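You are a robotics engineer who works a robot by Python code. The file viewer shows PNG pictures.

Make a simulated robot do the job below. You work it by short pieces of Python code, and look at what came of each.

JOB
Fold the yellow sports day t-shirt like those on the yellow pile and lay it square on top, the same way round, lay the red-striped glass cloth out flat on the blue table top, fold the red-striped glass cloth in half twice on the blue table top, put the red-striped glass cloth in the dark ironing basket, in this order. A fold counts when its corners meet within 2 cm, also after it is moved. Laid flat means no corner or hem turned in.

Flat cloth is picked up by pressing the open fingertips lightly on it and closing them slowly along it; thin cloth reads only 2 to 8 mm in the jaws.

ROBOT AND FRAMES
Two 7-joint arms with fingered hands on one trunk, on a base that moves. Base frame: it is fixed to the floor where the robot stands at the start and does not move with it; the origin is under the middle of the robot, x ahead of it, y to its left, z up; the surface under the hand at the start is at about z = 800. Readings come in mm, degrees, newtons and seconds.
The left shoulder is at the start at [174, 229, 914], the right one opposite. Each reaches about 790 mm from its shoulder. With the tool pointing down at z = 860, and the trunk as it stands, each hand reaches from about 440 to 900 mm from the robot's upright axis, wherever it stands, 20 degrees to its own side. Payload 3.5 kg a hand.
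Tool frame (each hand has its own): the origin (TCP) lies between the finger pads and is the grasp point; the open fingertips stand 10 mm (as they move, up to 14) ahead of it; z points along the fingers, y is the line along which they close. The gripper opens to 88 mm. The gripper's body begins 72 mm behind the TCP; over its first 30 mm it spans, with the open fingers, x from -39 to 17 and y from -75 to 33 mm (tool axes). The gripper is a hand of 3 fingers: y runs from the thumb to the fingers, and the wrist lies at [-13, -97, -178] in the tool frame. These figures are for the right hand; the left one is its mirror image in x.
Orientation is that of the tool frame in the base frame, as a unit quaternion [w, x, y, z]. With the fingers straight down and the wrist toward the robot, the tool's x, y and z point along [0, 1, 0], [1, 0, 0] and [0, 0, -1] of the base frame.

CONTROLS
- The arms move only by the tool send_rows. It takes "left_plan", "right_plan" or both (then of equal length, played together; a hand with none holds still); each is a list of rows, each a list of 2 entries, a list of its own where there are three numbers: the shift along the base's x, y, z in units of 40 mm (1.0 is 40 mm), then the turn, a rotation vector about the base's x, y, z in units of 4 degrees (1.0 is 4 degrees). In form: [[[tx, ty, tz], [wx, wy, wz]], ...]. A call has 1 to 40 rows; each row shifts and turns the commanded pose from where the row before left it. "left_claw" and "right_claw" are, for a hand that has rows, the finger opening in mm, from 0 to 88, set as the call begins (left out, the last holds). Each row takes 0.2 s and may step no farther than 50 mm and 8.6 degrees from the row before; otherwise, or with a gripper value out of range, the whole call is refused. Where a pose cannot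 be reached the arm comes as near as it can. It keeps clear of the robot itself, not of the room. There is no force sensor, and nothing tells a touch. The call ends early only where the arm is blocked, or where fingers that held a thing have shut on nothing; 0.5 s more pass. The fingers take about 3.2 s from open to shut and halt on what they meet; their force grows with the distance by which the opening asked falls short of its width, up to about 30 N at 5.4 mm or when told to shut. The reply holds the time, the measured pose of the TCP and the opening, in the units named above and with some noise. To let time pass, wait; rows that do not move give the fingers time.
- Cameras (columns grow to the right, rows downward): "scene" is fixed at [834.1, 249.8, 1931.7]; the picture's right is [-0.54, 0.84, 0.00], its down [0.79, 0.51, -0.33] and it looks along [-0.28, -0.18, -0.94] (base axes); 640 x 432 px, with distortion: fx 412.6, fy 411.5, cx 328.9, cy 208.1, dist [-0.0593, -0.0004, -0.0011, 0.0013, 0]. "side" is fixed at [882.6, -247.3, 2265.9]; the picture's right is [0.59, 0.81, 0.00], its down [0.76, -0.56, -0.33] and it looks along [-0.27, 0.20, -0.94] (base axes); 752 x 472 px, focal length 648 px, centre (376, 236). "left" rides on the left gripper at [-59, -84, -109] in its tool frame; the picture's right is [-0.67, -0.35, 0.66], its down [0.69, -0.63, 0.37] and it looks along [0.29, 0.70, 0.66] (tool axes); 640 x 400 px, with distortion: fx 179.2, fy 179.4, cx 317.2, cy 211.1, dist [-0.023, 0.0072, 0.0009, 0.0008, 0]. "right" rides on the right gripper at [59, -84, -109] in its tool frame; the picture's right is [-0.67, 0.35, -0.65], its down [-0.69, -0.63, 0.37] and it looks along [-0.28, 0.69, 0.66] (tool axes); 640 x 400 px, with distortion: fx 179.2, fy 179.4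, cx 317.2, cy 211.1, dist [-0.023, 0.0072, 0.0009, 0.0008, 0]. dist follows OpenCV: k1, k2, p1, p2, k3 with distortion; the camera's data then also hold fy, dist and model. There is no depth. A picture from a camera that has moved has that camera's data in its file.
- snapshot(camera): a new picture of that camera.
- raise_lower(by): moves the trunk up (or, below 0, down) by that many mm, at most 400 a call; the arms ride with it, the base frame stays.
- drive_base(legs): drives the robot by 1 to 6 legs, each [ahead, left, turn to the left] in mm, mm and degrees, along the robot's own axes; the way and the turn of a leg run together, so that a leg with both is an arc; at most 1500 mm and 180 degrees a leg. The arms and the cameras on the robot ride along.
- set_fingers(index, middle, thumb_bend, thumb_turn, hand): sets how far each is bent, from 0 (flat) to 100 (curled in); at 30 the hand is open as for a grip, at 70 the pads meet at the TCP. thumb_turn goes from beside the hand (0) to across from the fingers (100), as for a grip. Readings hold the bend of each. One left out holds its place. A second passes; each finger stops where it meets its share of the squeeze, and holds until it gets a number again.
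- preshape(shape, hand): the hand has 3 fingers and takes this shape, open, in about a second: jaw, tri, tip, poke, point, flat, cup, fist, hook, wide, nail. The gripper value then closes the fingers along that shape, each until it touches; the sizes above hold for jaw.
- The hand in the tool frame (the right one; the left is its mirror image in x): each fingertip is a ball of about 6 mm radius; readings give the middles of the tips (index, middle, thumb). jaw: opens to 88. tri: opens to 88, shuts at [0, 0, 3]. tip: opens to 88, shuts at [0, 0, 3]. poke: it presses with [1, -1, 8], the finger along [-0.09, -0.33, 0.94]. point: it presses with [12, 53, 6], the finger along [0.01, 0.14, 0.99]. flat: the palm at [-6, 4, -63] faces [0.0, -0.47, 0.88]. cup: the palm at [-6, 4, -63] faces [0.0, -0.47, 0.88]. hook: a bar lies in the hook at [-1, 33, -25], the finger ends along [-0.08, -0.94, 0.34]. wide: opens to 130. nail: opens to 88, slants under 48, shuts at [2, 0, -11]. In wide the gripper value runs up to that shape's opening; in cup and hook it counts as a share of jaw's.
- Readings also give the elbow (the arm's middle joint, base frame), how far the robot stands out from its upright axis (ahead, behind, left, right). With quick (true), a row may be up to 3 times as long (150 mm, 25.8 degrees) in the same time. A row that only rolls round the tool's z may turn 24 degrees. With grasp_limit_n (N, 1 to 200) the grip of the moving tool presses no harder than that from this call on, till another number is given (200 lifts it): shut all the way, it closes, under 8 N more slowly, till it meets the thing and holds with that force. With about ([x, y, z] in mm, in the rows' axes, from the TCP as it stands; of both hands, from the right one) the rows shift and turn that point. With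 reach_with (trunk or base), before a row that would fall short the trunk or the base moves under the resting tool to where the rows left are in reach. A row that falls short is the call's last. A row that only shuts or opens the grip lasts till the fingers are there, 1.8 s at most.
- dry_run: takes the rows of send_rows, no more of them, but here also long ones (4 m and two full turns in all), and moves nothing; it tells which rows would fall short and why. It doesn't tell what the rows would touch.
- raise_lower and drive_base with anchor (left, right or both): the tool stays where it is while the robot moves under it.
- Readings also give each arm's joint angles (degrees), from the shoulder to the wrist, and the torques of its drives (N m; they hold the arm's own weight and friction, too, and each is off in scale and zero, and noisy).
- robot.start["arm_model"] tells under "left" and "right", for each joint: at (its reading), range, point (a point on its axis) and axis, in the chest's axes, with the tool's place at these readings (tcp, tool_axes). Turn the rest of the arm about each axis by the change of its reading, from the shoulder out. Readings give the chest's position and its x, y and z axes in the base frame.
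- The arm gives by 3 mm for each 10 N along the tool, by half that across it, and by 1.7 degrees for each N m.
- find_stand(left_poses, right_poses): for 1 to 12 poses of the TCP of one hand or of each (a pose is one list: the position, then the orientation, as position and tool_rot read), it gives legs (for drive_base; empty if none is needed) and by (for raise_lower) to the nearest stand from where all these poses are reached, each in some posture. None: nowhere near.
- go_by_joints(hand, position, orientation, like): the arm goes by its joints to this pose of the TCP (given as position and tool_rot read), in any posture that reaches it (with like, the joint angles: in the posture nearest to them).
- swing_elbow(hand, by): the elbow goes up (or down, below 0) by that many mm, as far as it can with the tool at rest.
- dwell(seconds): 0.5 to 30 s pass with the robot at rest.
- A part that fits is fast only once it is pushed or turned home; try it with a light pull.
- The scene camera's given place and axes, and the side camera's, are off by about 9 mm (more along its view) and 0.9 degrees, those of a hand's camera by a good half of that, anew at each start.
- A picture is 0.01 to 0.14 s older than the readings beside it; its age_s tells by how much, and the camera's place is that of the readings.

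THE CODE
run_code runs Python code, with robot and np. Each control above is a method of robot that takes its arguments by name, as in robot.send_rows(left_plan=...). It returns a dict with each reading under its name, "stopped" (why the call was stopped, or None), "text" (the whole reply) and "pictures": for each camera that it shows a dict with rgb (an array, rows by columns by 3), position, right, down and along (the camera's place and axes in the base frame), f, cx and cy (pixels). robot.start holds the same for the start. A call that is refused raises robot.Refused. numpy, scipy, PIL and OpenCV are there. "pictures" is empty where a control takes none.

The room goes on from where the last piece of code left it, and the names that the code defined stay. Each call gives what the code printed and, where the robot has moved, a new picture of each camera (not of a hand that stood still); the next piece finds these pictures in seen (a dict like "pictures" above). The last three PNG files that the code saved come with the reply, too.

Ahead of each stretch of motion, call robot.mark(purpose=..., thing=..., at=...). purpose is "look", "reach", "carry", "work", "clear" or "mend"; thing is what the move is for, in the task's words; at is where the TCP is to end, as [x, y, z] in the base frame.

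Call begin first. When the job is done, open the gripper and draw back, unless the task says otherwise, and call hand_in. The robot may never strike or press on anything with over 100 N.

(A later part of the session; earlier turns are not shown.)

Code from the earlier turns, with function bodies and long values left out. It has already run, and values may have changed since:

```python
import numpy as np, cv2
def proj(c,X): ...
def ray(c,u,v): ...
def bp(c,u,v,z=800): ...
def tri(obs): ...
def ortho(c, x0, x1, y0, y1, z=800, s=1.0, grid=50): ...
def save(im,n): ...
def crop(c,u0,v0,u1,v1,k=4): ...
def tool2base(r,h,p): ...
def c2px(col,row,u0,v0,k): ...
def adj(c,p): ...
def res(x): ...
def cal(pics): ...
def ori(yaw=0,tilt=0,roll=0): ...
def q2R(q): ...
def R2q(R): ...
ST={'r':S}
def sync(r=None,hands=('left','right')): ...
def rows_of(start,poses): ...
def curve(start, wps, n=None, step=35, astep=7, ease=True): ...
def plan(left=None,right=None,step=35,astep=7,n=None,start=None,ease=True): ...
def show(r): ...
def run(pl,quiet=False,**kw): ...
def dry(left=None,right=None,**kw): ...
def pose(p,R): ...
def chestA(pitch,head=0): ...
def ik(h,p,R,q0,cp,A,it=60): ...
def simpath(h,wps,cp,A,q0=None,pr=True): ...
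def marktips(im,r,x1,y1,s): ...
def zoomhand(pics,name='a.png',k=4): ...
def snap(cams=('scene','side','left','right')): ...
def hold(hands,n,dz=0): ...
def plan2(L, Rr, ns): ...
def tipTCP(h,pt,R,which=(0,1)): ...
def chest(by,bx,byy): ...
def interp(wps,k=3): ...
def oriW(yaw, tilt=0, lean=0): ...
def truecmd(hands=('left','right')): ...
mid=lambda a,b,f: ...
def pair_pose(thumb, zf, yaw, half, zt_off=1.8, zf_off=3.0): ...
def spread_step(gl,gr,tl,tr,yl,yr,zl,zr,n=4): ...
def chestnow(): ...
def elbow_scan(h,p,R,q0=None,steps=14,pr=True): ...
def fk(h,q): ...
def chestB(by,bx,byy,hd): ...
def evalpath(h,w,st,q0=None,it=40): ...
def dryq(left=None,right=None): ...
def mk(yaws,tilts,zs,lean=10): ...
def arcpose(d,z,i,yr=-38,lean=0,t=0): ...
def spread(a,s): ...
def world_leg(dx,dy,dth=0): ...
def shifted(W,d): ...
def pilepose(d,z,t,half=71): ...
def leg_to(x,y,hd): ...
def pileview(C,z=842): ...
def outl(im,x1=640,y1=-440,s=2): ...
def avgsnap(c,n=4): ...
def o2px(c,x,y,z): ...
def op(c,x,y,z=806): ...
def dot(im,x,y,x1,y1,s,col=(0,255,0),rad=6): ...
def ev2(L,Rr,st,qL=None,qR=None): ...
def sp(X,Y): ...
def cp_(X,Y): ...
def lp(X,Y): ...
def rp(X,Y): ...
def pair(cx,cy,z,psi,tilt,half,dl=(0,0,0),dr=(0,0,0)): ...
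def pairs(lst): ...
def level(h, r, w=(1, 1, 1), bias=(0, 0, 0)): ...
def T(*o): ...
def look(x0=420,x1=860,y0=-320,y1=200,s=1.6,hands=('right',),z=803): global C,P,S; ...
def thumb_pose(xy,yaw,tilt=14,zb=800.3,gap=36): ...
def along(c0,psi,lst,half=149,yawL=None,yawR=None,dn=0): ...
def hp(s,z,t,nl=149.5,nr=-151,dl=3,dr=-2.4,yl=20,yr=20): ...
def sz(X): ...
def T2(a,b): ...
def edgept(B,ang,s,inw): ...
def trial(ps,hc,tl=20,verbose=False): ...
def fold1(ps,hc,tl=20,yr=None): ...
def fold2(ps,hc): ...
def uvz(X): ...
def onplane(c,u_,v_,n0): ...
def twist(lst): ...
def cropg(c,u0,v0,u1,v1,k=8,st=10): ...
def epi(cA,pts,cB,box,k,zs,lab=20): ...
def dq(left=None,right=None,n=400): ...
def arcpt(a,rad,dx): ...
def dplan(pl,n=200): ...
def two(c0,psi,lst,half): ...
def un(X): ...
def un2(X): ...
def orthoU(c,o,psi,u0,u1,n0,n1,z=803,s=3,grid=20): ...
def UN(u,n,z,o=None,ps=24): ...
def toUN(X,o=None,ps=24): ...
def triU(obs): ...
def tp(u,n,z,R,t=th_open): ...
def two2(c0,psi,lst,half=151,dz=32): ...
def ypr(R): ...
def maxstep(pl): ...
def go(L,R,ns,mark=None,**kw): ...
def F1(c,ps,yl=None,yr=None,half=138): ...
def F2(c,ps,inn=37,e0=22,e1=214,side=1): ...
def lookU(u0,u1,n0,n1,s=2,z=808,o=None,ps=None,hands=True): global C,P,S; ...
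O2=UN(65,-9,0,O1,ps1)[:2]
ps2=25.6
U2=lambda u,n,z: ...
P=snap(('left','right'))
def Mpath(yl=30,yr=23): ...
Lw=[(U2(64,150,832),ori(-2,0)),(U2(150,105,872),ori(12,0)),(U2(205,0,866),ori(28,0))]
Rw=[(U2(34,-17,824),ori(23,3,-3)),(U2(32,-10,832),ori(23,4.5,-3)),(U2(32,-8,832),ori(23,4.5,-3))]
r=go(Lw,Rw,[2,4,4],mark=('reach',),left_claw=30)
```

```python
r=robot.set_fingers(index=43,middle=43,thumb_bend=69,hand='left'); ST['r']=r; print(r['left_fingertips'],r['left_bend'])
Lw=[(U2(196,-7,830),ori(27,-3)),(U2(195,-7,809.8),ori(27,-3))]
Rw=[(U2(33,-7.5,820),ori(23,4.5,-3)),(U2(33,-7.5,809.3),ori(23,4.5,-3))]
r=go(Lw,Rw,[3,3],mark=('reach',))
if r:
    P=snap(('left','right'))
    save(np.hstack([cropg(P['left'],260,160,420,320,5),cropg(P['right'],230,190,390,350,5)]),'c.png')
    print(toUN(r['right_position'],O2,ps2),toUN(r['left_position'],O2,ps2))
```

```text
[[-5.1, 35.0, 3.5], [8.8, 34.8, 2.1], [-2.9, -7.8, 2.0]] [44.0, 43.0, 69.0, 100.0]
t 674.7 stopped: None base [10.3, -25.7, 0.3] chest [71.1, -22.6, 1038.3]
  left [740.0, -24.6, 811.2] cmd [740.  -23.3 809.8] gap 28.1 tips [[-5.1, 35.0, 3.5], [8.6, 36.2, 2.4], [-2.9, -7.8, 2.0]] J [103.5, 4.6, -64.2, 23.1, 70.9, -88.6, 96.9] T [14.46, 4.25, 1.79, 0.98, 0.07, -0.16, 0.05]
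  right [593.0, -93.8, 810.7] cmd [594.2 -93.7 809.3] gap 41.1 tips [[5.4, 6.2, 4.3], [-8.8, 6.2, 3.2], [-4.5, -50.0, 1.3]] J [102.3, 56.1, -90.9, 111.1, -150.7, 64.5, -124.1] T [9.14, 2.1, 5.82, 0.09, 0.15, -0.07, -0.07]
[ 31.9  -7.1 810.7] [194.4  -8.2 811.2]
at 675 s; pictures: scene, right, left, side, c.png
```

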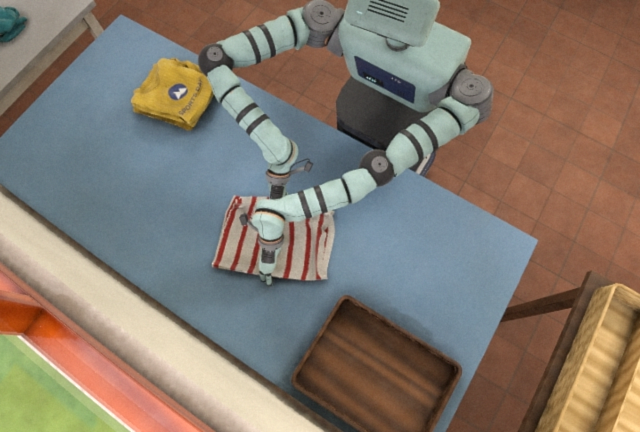

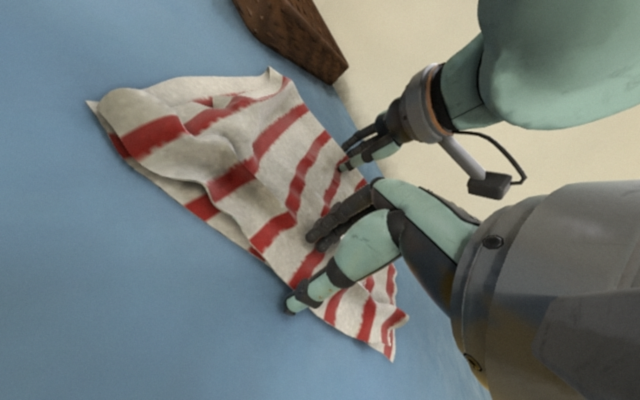

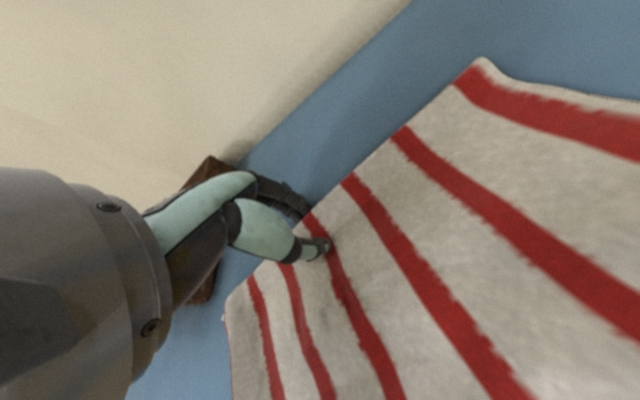

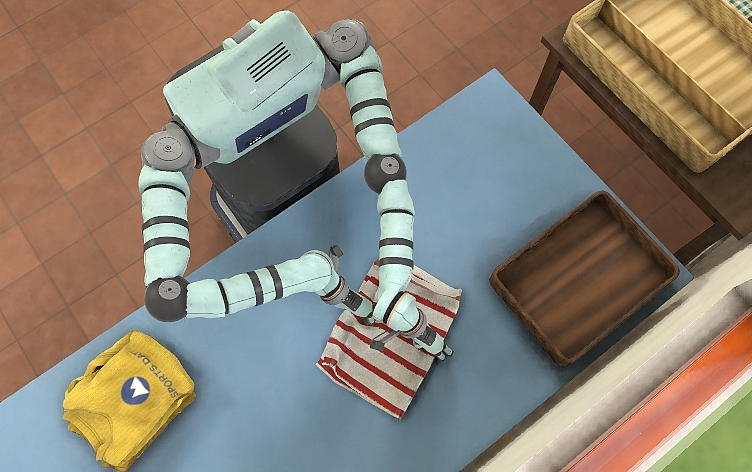

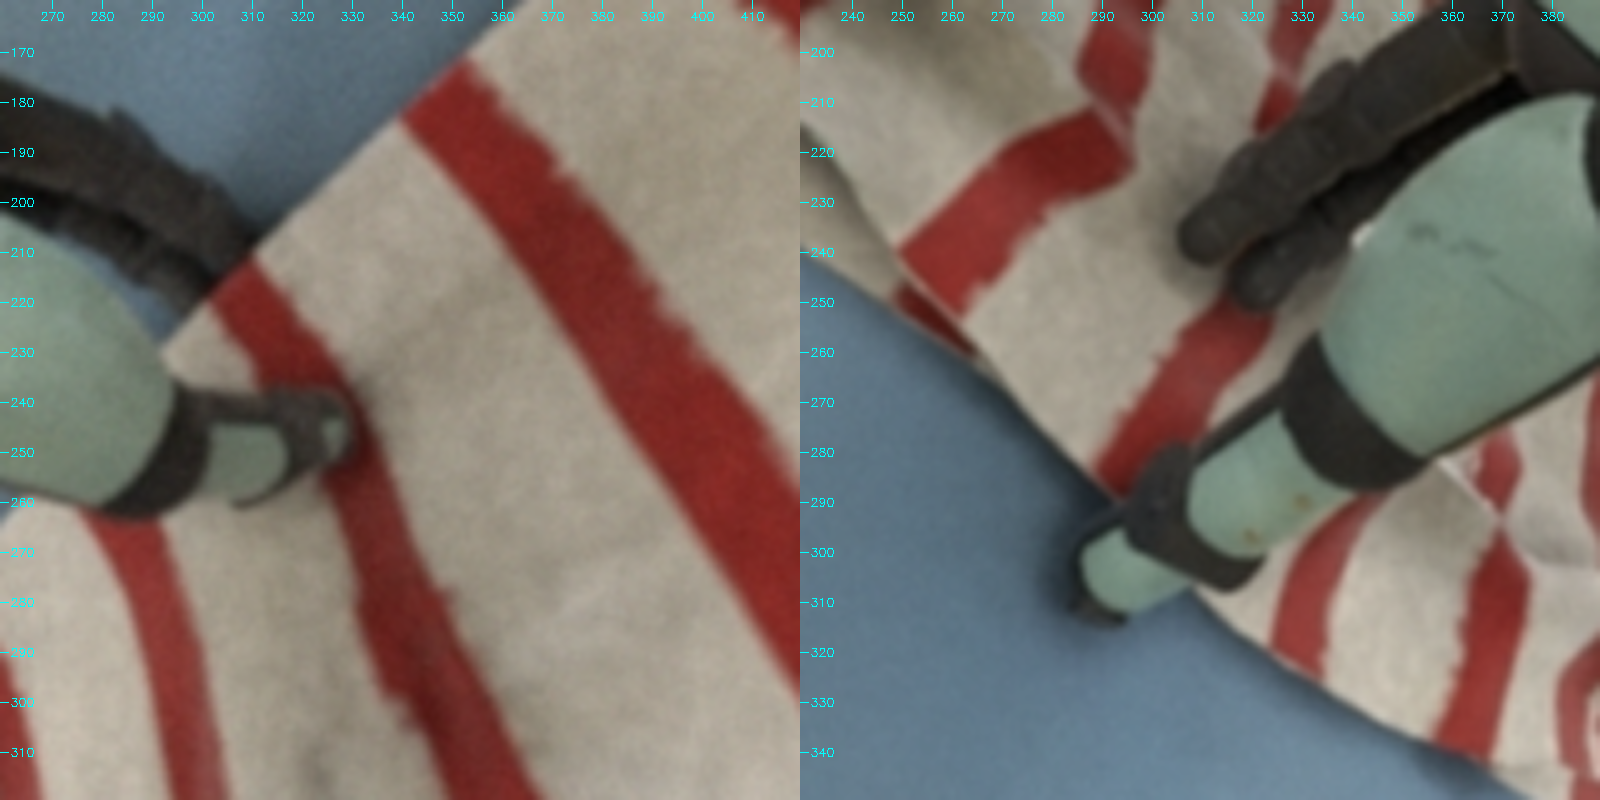

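```python
r=robot.set_fingers(thumb_bend=60,hand='right'); print(r['right_fingertips'],r['right_bend'])
r=robot.set_fingers(index=60,middle=60,hand='left'); print(r['right_fingertips'],r['right_bend'],r['left_fingertips'],r['left_bend'])
r=robot.dwell(seconds=0.6); ST['r']=r; show(r); print(r['right_bend'],r['left_bend'])
P=snap(('left','right'))
save(np.hstack([cropg(P['left'],260,160,420,320,5),cropg(P['right'],230,190,390,350,5)]),'c.png')
```

```text
[[5.4, 6.2, 4.3], [-8.8, 6.2, 3.2], [-1.9, -39.2, 2.7]] [69.0, 70.0, 44.0, 100.0]
[[5.4, 6.2, 4.3], [-8.8, 6.2, 3.2], [-0.8, -37.8, 2.9]] [69.0, 70.0, 46.0, 100.0] [[-4.6, 16.1, 3.1], [8.9, 19.1, 2.8], [-2.9, -7.8, 2.0]] [61.0, 58.0, 69.0, 100.0]
t 677.7 stopped: None base [10.3, -25.7, 0.3] chest [70.7, -22.5, 1038.1]
  left [739.4, -24.1, 810.7] cmd [740.  -23.3 809.8] gap 9.6 tips [[-5.0, 17.3, 3.6], [8.9, 19.1, 2.8], [-2.9, -7.8, 2.0]] J [103.5, 4.6, -64.1, 23.0, 71.1, -88.6, 96.8] T [15.97, 4.19, 1.97, 0.8, -0.2, -0.1, 0.01]
  right [592.8, -93.4, 812.1] cmd [594.2 -93.7 809.3] gap 27.0 tips [[5.4, 6.2, 4.3], [-8.8, 6.2, 3.2], [-0.7, -36.2, 2.8]] J [102.6, 56.0, -90.9, 110.8, -149.8, 64.5, -124.8] T [8.65, 2.37, 4.41, -0.11, -0.02, 0.07, -0.06]
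[69.0, 70.0, 46.0, 100.0] [61.0, 58.0, 69.0, 100.0]
at 678 s; pictures: scene, right, left, side, c.png
```

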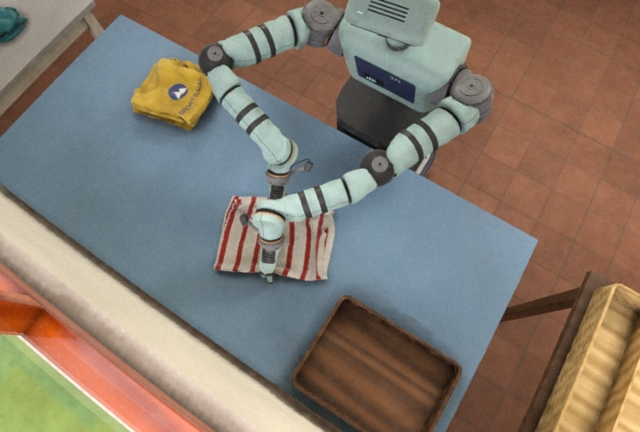

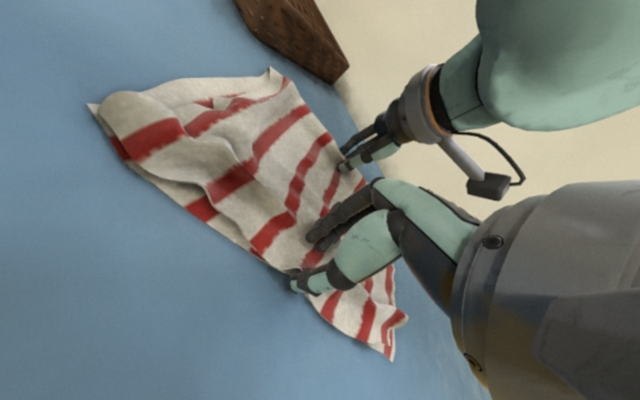

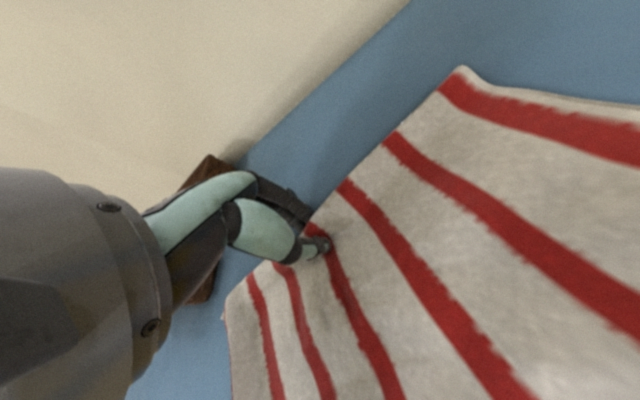

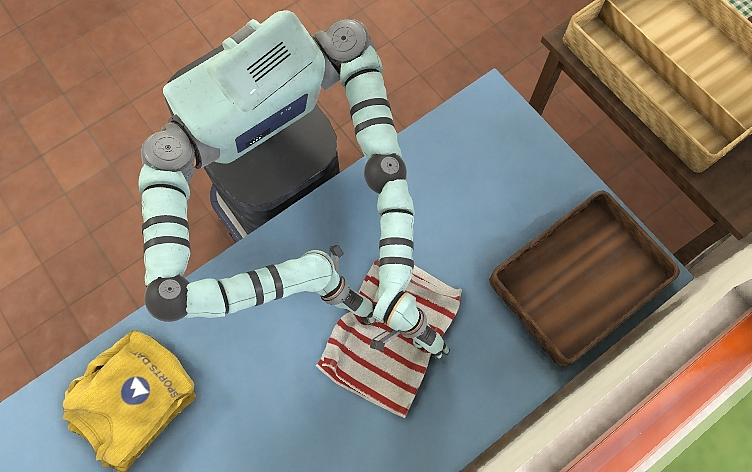

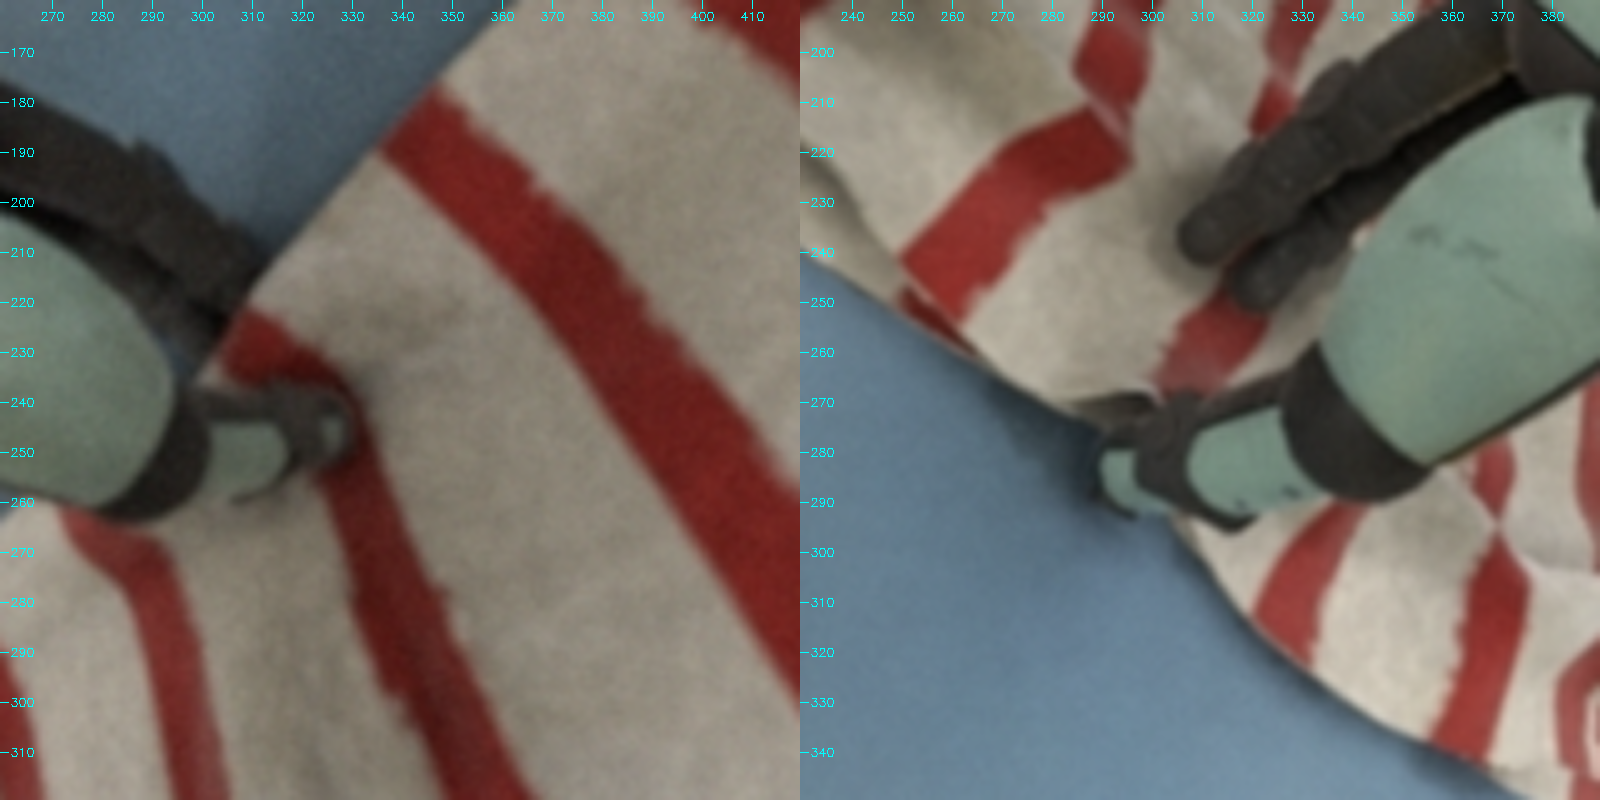

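```python
r=go(None,[(U2(33,-7.5,809.8),ori(23,1.5,-3))],[2])
r=robot.set_fingers(thumb_bend=62,hand='right'); print(r['right_fingertips'],r['right_bend'])
r=robot.dwell(seconds=0.6); ST['r']=r; show(r); print(r['right_bend'],r['left_bend'])
P=snap(('left','right'))
save(np.hstack([cropg(P['left'],260,160,420,320,5),cropg(P['right'],230,190,390,350,5)]),'c.png')
```

```text
t 678.5 stopped: None base [10.3, -25.7, 0.3] chest [71.2, -22.6, 1038.1]
  left [739.8, -24.2, 810.7] cmd [740.  -23.3 809.8] gap 9.6 tips [[-5.0, 17.3, 3.6], [8.9, 19.1, 2.8], [-2.9, -7.8, 2.0]] J [103.5, 4.7, -64.0, 23.1, 71.1, -88.7, 96.8] T [15.48, 4.23, 1.96, 0.92, -0.21, 0.01, 0.02]
  right [593.1, -93.2, 810.9] cmd [594.2 -93.7 809.8] gap 24.8 tips [[4.9, 4.8, 4.5], [-8.8, 6.2, 3.2], [-1.2, -34.4, 2.7]] J [103.6, 55.2, -91.2, 109.1, -145.5, 64.8, -127.6] T [9.57, 1.96, 5.15, 0.12, 0.2, 0.06, -0.08]
[[5.6, 6.0, 3.5], [-8.8, 6.2, 3.2], [2.0, -13.8, 3.1]] [70.0, 70.0, 64.0, 100.0]
t 680.3 stopped: None base [10.3, -25.7, 0.3] chest [71.2, -22.5, 1038.1]
  left [739.7, -24.2, 810.7] cmd [740.  -23.3 809.8] gap 9.6 tips [[-5.0, 17.3, 3.6], [8.9, 19.1, 2.8], [-2.9, -7.8, 2.0]] J [103.5, 4.7, -64.0, 23.0, 71.1, -88.7, 96.8] T [15.72, 4.09, 2.02, 0.77, -0.15, -0.06, 0.02]
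  right [593.2, -93.0, 811.0] cmd [594.2 -93.7 809.8] gap 6.3 tips [[5.6, 6.0, 3.5], [-8.8, 6.2, 3.2], [2.9, -15.5, 3.4]] J [103.6, 55.2, -91.2, 109.1, -145.6, 64.8, -127.5] T [9.27, 2.45, 5.11, 0.29, 0.17, 0.14, -0.03]
[70.0, 70.0, 62.0, 100.0] [61.0, 58.0, 68.0, 100.0]
at 680 s; pictures: scene, right, side, c.png
```

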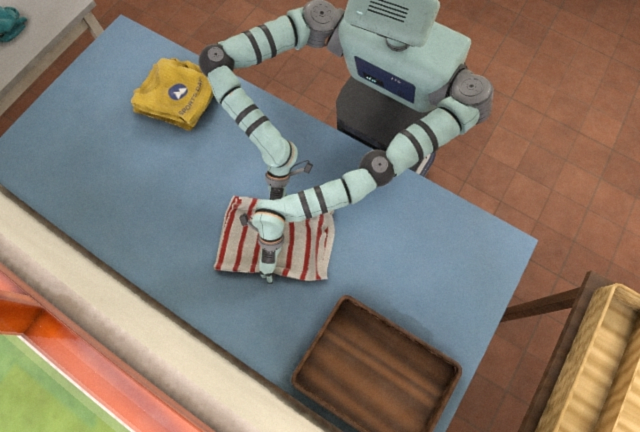

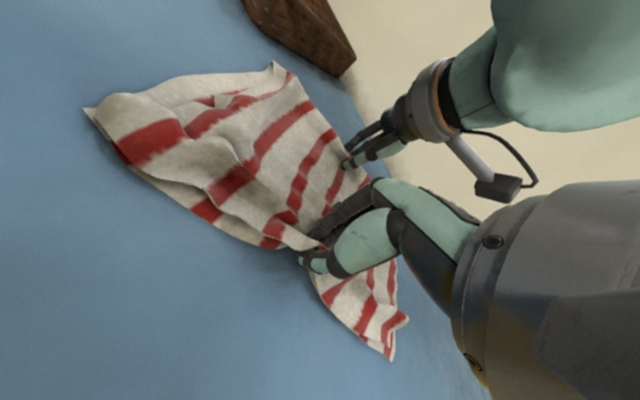

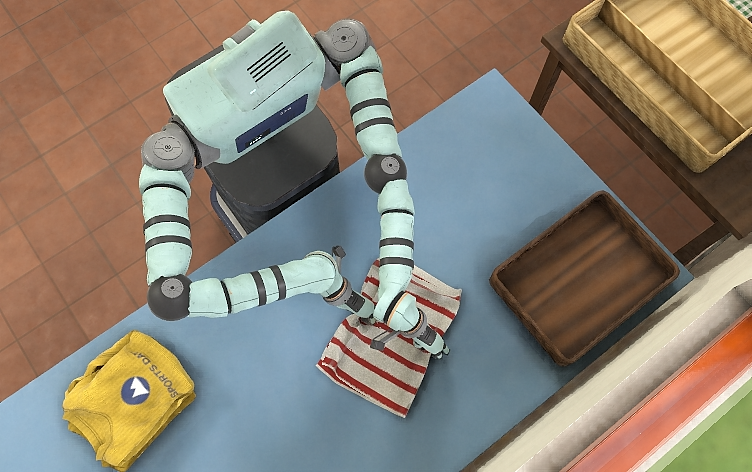

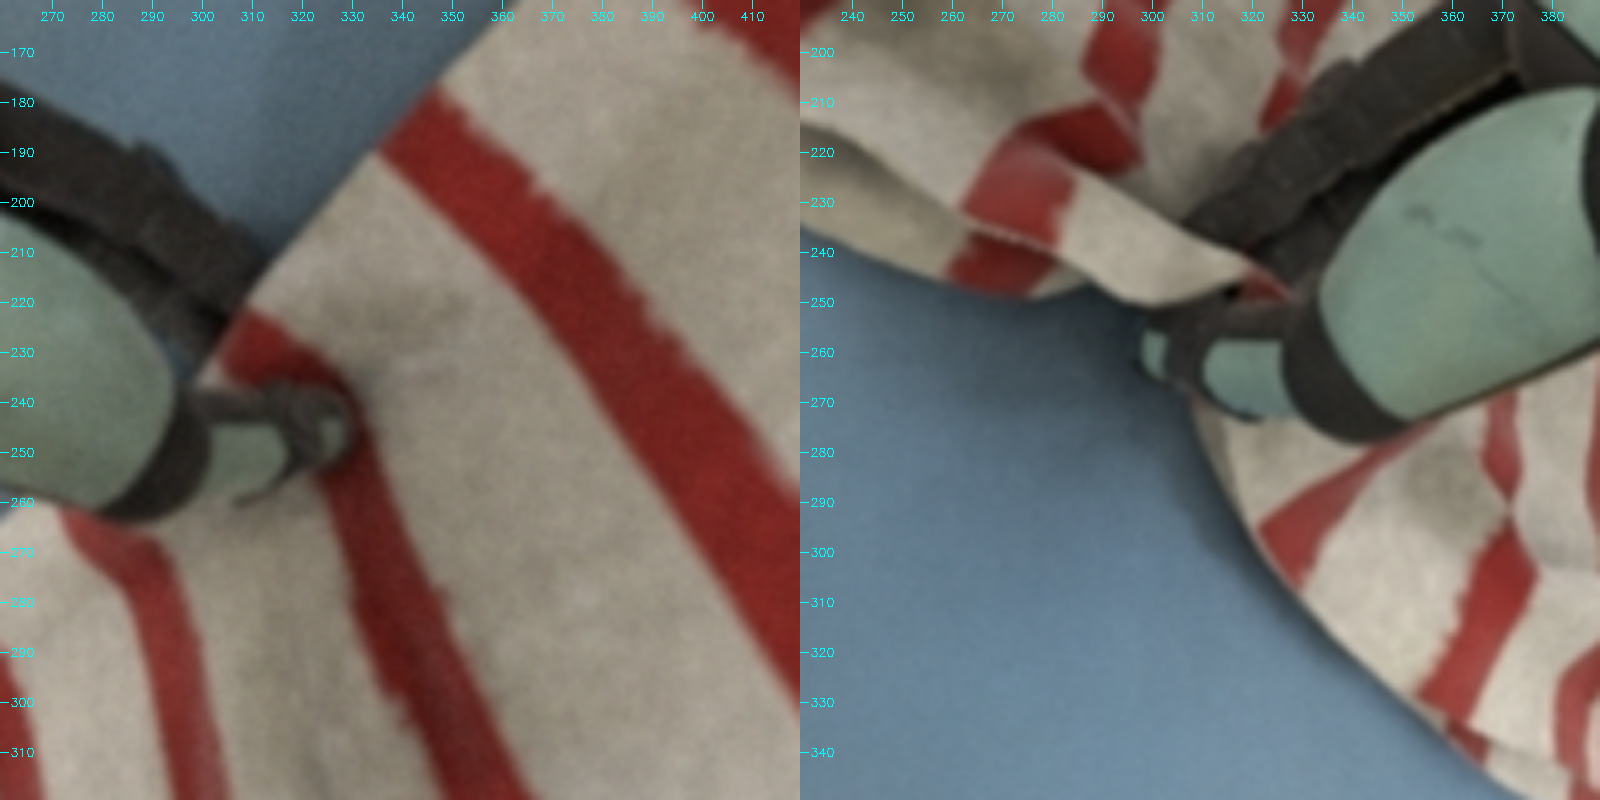

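```python
import inspect, time
lookU(-60,280,-220,220,s=2,o=O2,ps=ps2)
save(np.hstack([crop(P[h],170,90,470,340,3) for h in ('left','right')]),'c.png')
```

```text
at 680 s; pictures: a.png, c.png
```

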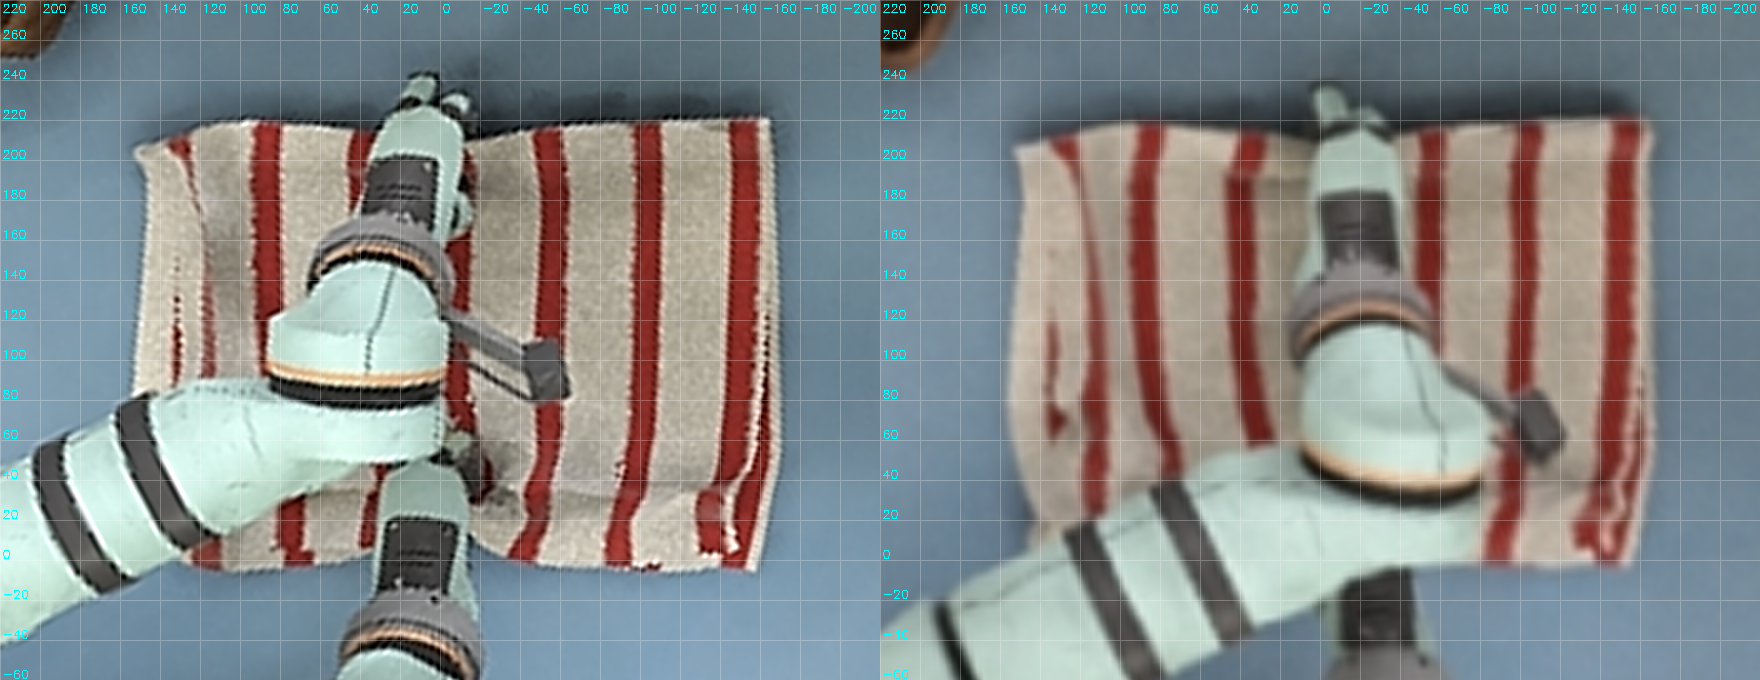

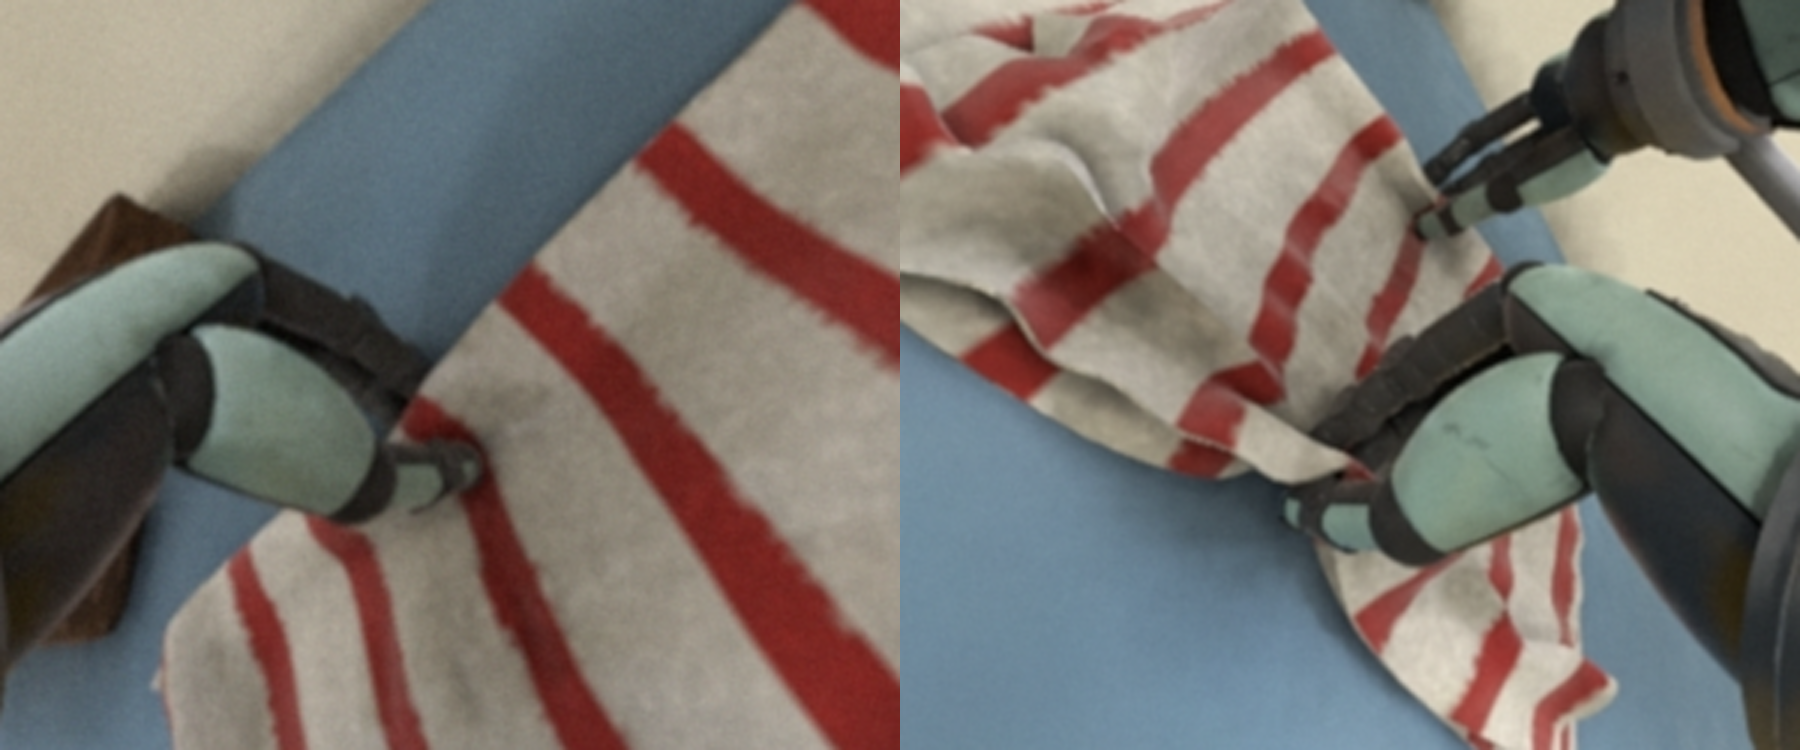

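```python
A=avgsnap('right',5)
save(crop(A,250,200,360,290,10),'c.png')
```

```text
at 680 s; pictures: c.png
```

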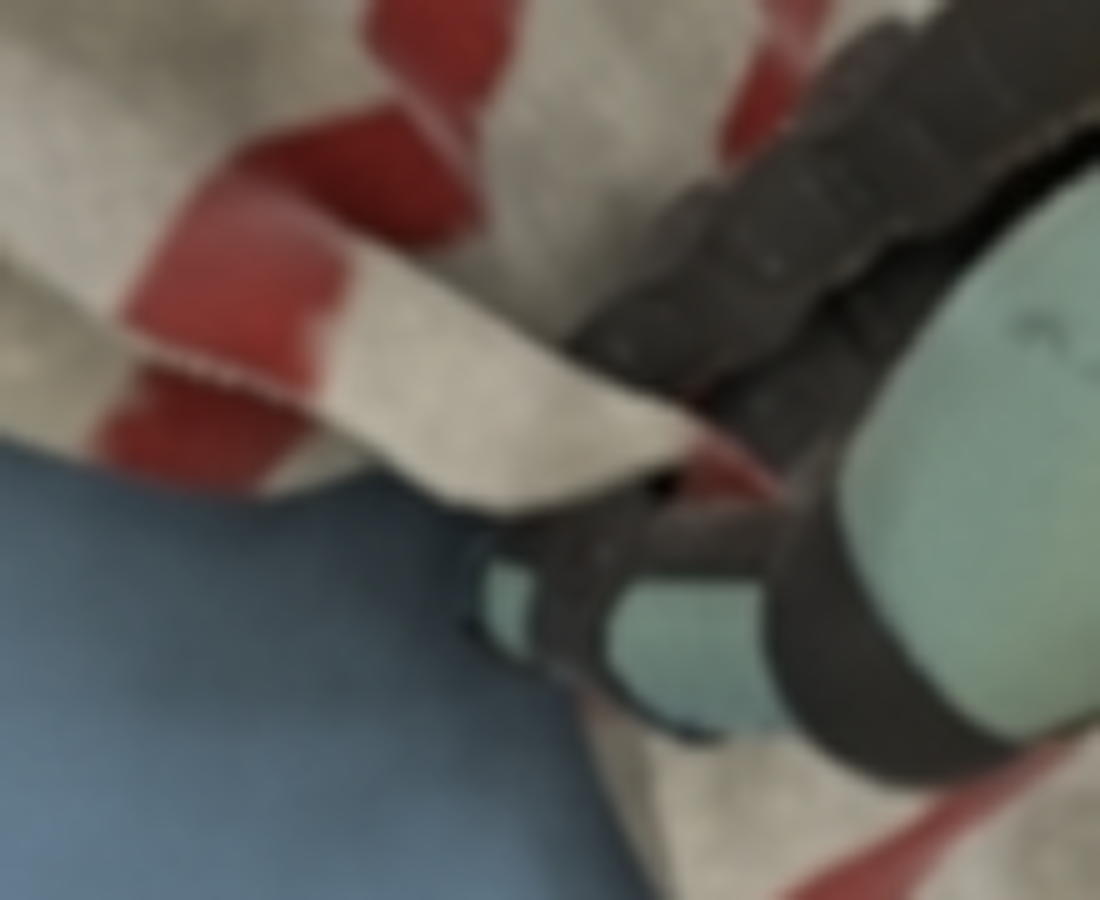

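```python
robot.mark(purpose='work',thing='red-striped glass cloth',at=[float(round(x)) for x in U2(200,-7,990)])
r=run(hold(('left','right'),4),left_claw=0,right_claw=0)
print(r['left_finger_gap'],r['right_finger_gap'],r['left_bend'],r['right_bend'])
r=go([(U2(197,-7,850),ori(27,-1))],[(U2(31,-7.5,850),ori(23,2,-3))],[4])
print(r['left_finger_gap'],r['right_finger_gap'])
lookU(-60,280,-220,220,s=2,o=O2,ps=ps2)
save(np.hstack([crop(P[h],120,60,520,390,2) for h in ('left','right')]),'c.png')
```

```text
t 682.7 stopped: None base [10.3, -25.7, 0.3] chest [70.7, -22.4, 1038.1]
  left [739.6, -23.8, 811.5] cmd [740.  -23.3 809.8] gap 0.0 tips [[-6.1, 5.3, 5.1], [9.1, 2.6, 3.8], [-0.3, -6.4, 4.0]] J [103.5, 4.7, -64.0, 23.0, 71.1, -88.7, 96.8] T [14.58, 3.53, 2.01, 0.96, 0.15, 0.03, 0.01]
  right [592.6, -93.0, 811.0] cmd [594.2 -93.7 809.8] gap 0.0 tips [[4.7, 0.7, 3.0], [-9.4, 1.1, 3.4], [1.6, -9.8, 3.1]] J [103.6, 55.2, -91.2, 109.0, -145.4, 64.8, -127.7] T [9.42, 2.49, 5.42, -0.14, -0.02, 0.04, 0.01]
0.0 0.0 [66.0, 70.0, 70.0, 100.0] [71.0, 71.0, 68.0, 100.0]
t 684.0 stopped: None base [10.3, -25.7, 0.3] chest [71.9, -22.5, 1038.0]
  left [741.9, -22.9, 849.8] cmd [741.8 -22.4 850. ] gap 0.0 tips [[-6.1, 5.3, 5.1], [9.1, 2.6, 3.8], [-0.3, -6.4, 4.0]] J [105.1, 8.4, -62.3, 30.5, 71.9, -95.6, 101.1] T [18.26, 4.08, 3.05, 0.98, -0.25, -0.1, 0.07]
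  right [591.4, -94.3, 849.8] cmd [592.4 -94.6 850. ] gap 0.0 tips [[4.7, 0.7, 3.0], [-9.6, 1.1, 3.4], [1.6, -9.8, 3.1]] J [107.8, 57.8, -89.8, 111.0, -140.7, 66.8, -130.5] T [10.92, 2.47, 7.74, -0.93, -0.19, -0.21, 0.02]
0.0 0.0
at 684 s; pictures: scene, right, left, side, a.png, c.png
```

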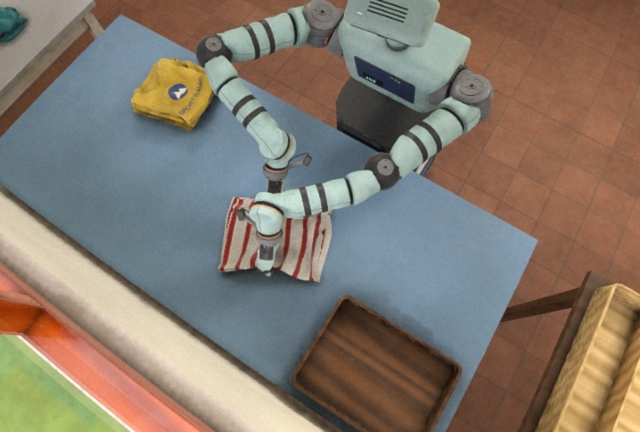

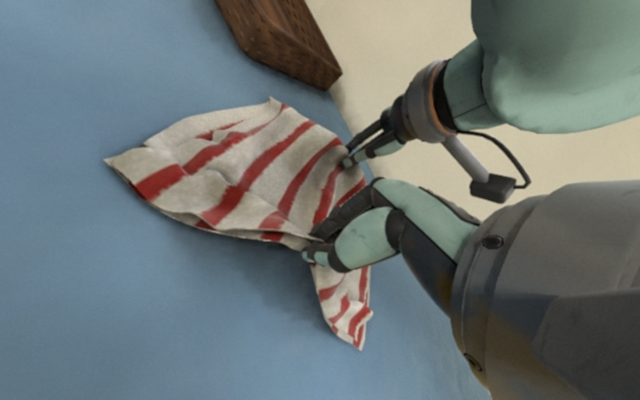

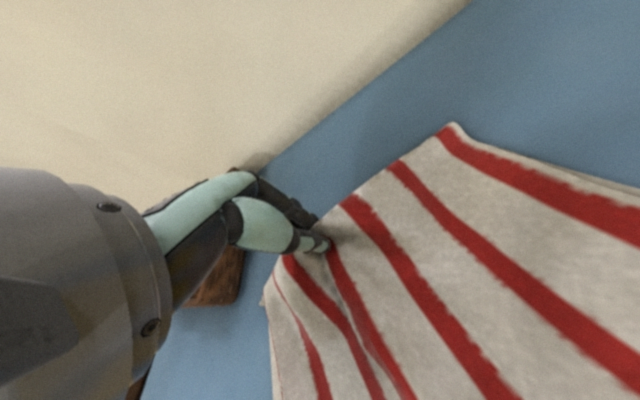

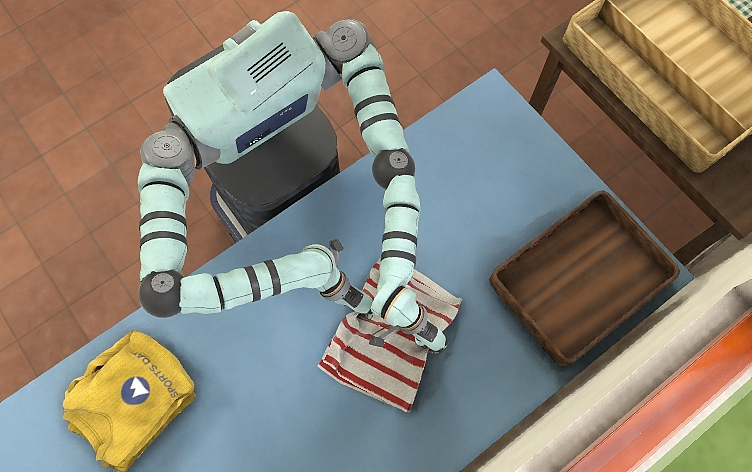

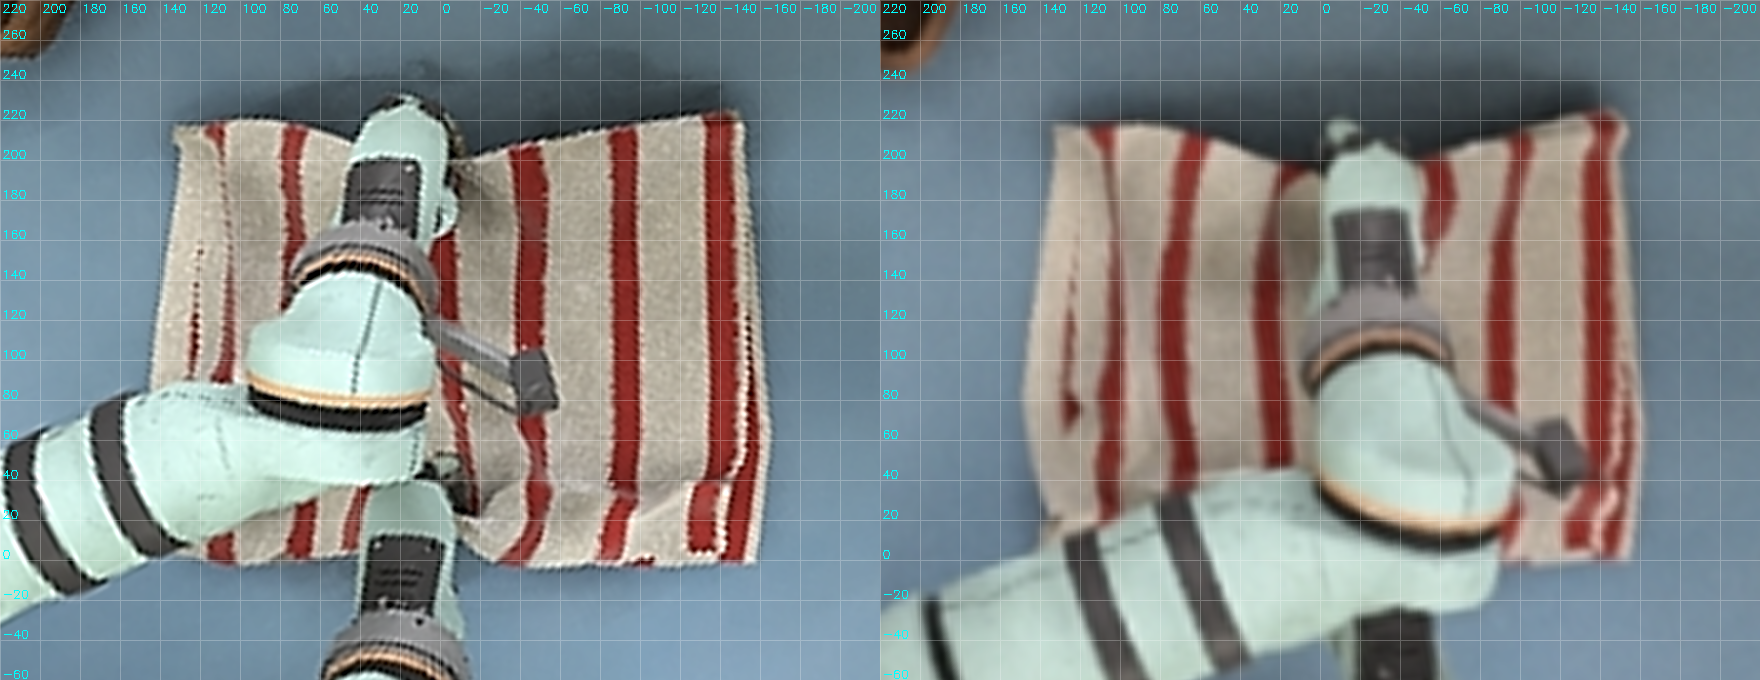

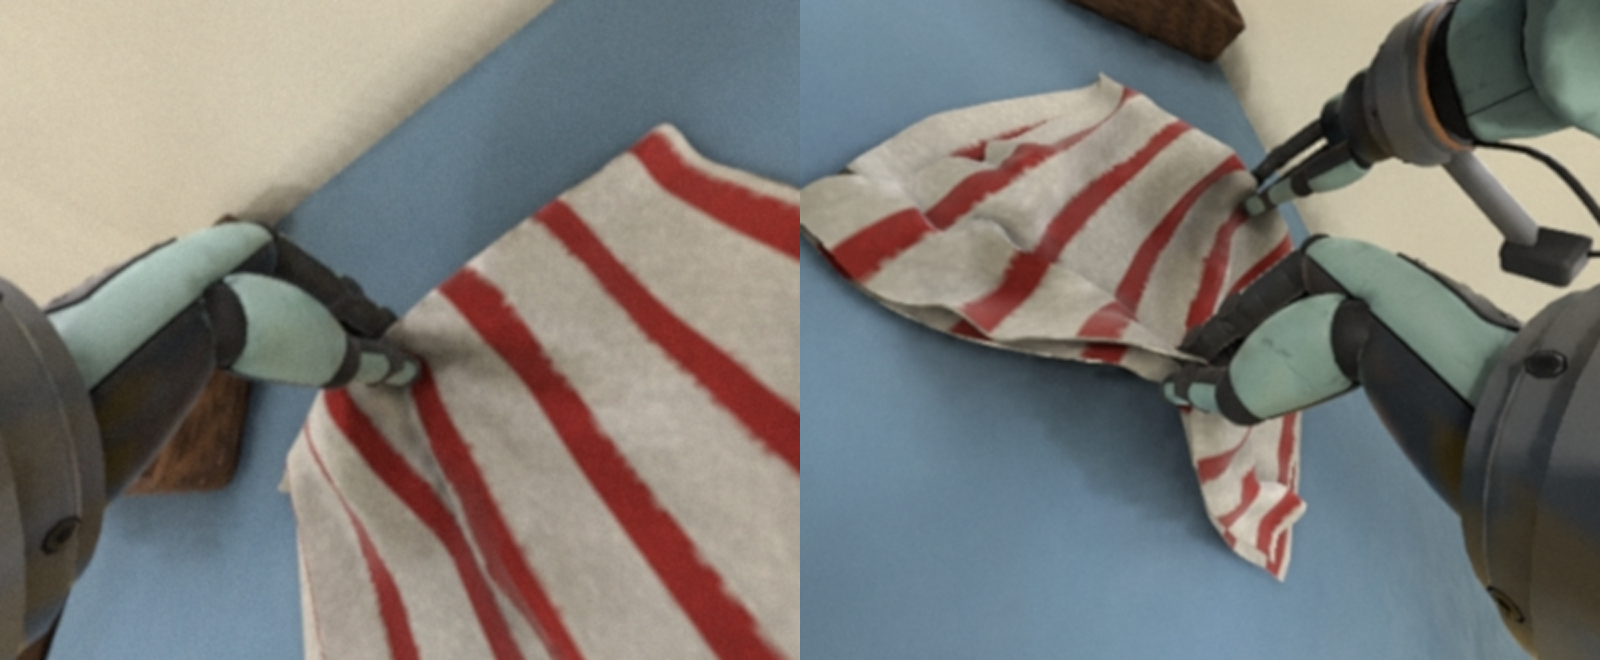

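```python
r=go([(U2(198,-7,990),ori(25,2))],[(U2(29,-7.5,990),ori(23,3,-1))],[11])
lookU(-80,300,-220,220,s=2,o=O2,ps=ps2,z=850)
save(np.hstack([crop(P[h],120,60,520,399,2) for h in ('left','right')]),'c.png')
```

```text
t 687.4 stopped: None base [10.3, -25.7, 0.3] chest [72.0, -22.7, 1038.0]
  left [742.7, -23.6, 989.7] cmd [742.7 -22.  990. ] gap 0.0 tips [[-6.1, 5.3, 5.1], [9.1, 2.6, 3.8], [-0.3, -6.4, 4.0]] J [117.8, 9.7, -54.9, 26.3, 75.3, -105.0, 95.6] T [17.04, 6.05, 2.6, 1.35, -0.25, -0.09, 0.05]
  right [589.6, -95.8, 989.4] cmd [590.6 -95.5 990. ] gap 0.0 tips [[4.7, 0.7, 3.0], [-9.6, 1.1, 3.4], [1.6, -9.8, 3.1]] J [121.4, 63.4, -83.3, 108.3, -122.2, 74.2, -144.7] T [10.14, 2.0, 7.55, -1.9, -0.23, -0.27, 0.04]
at 688 s; pictures: scene, right, left, side, a.png, c.png
```

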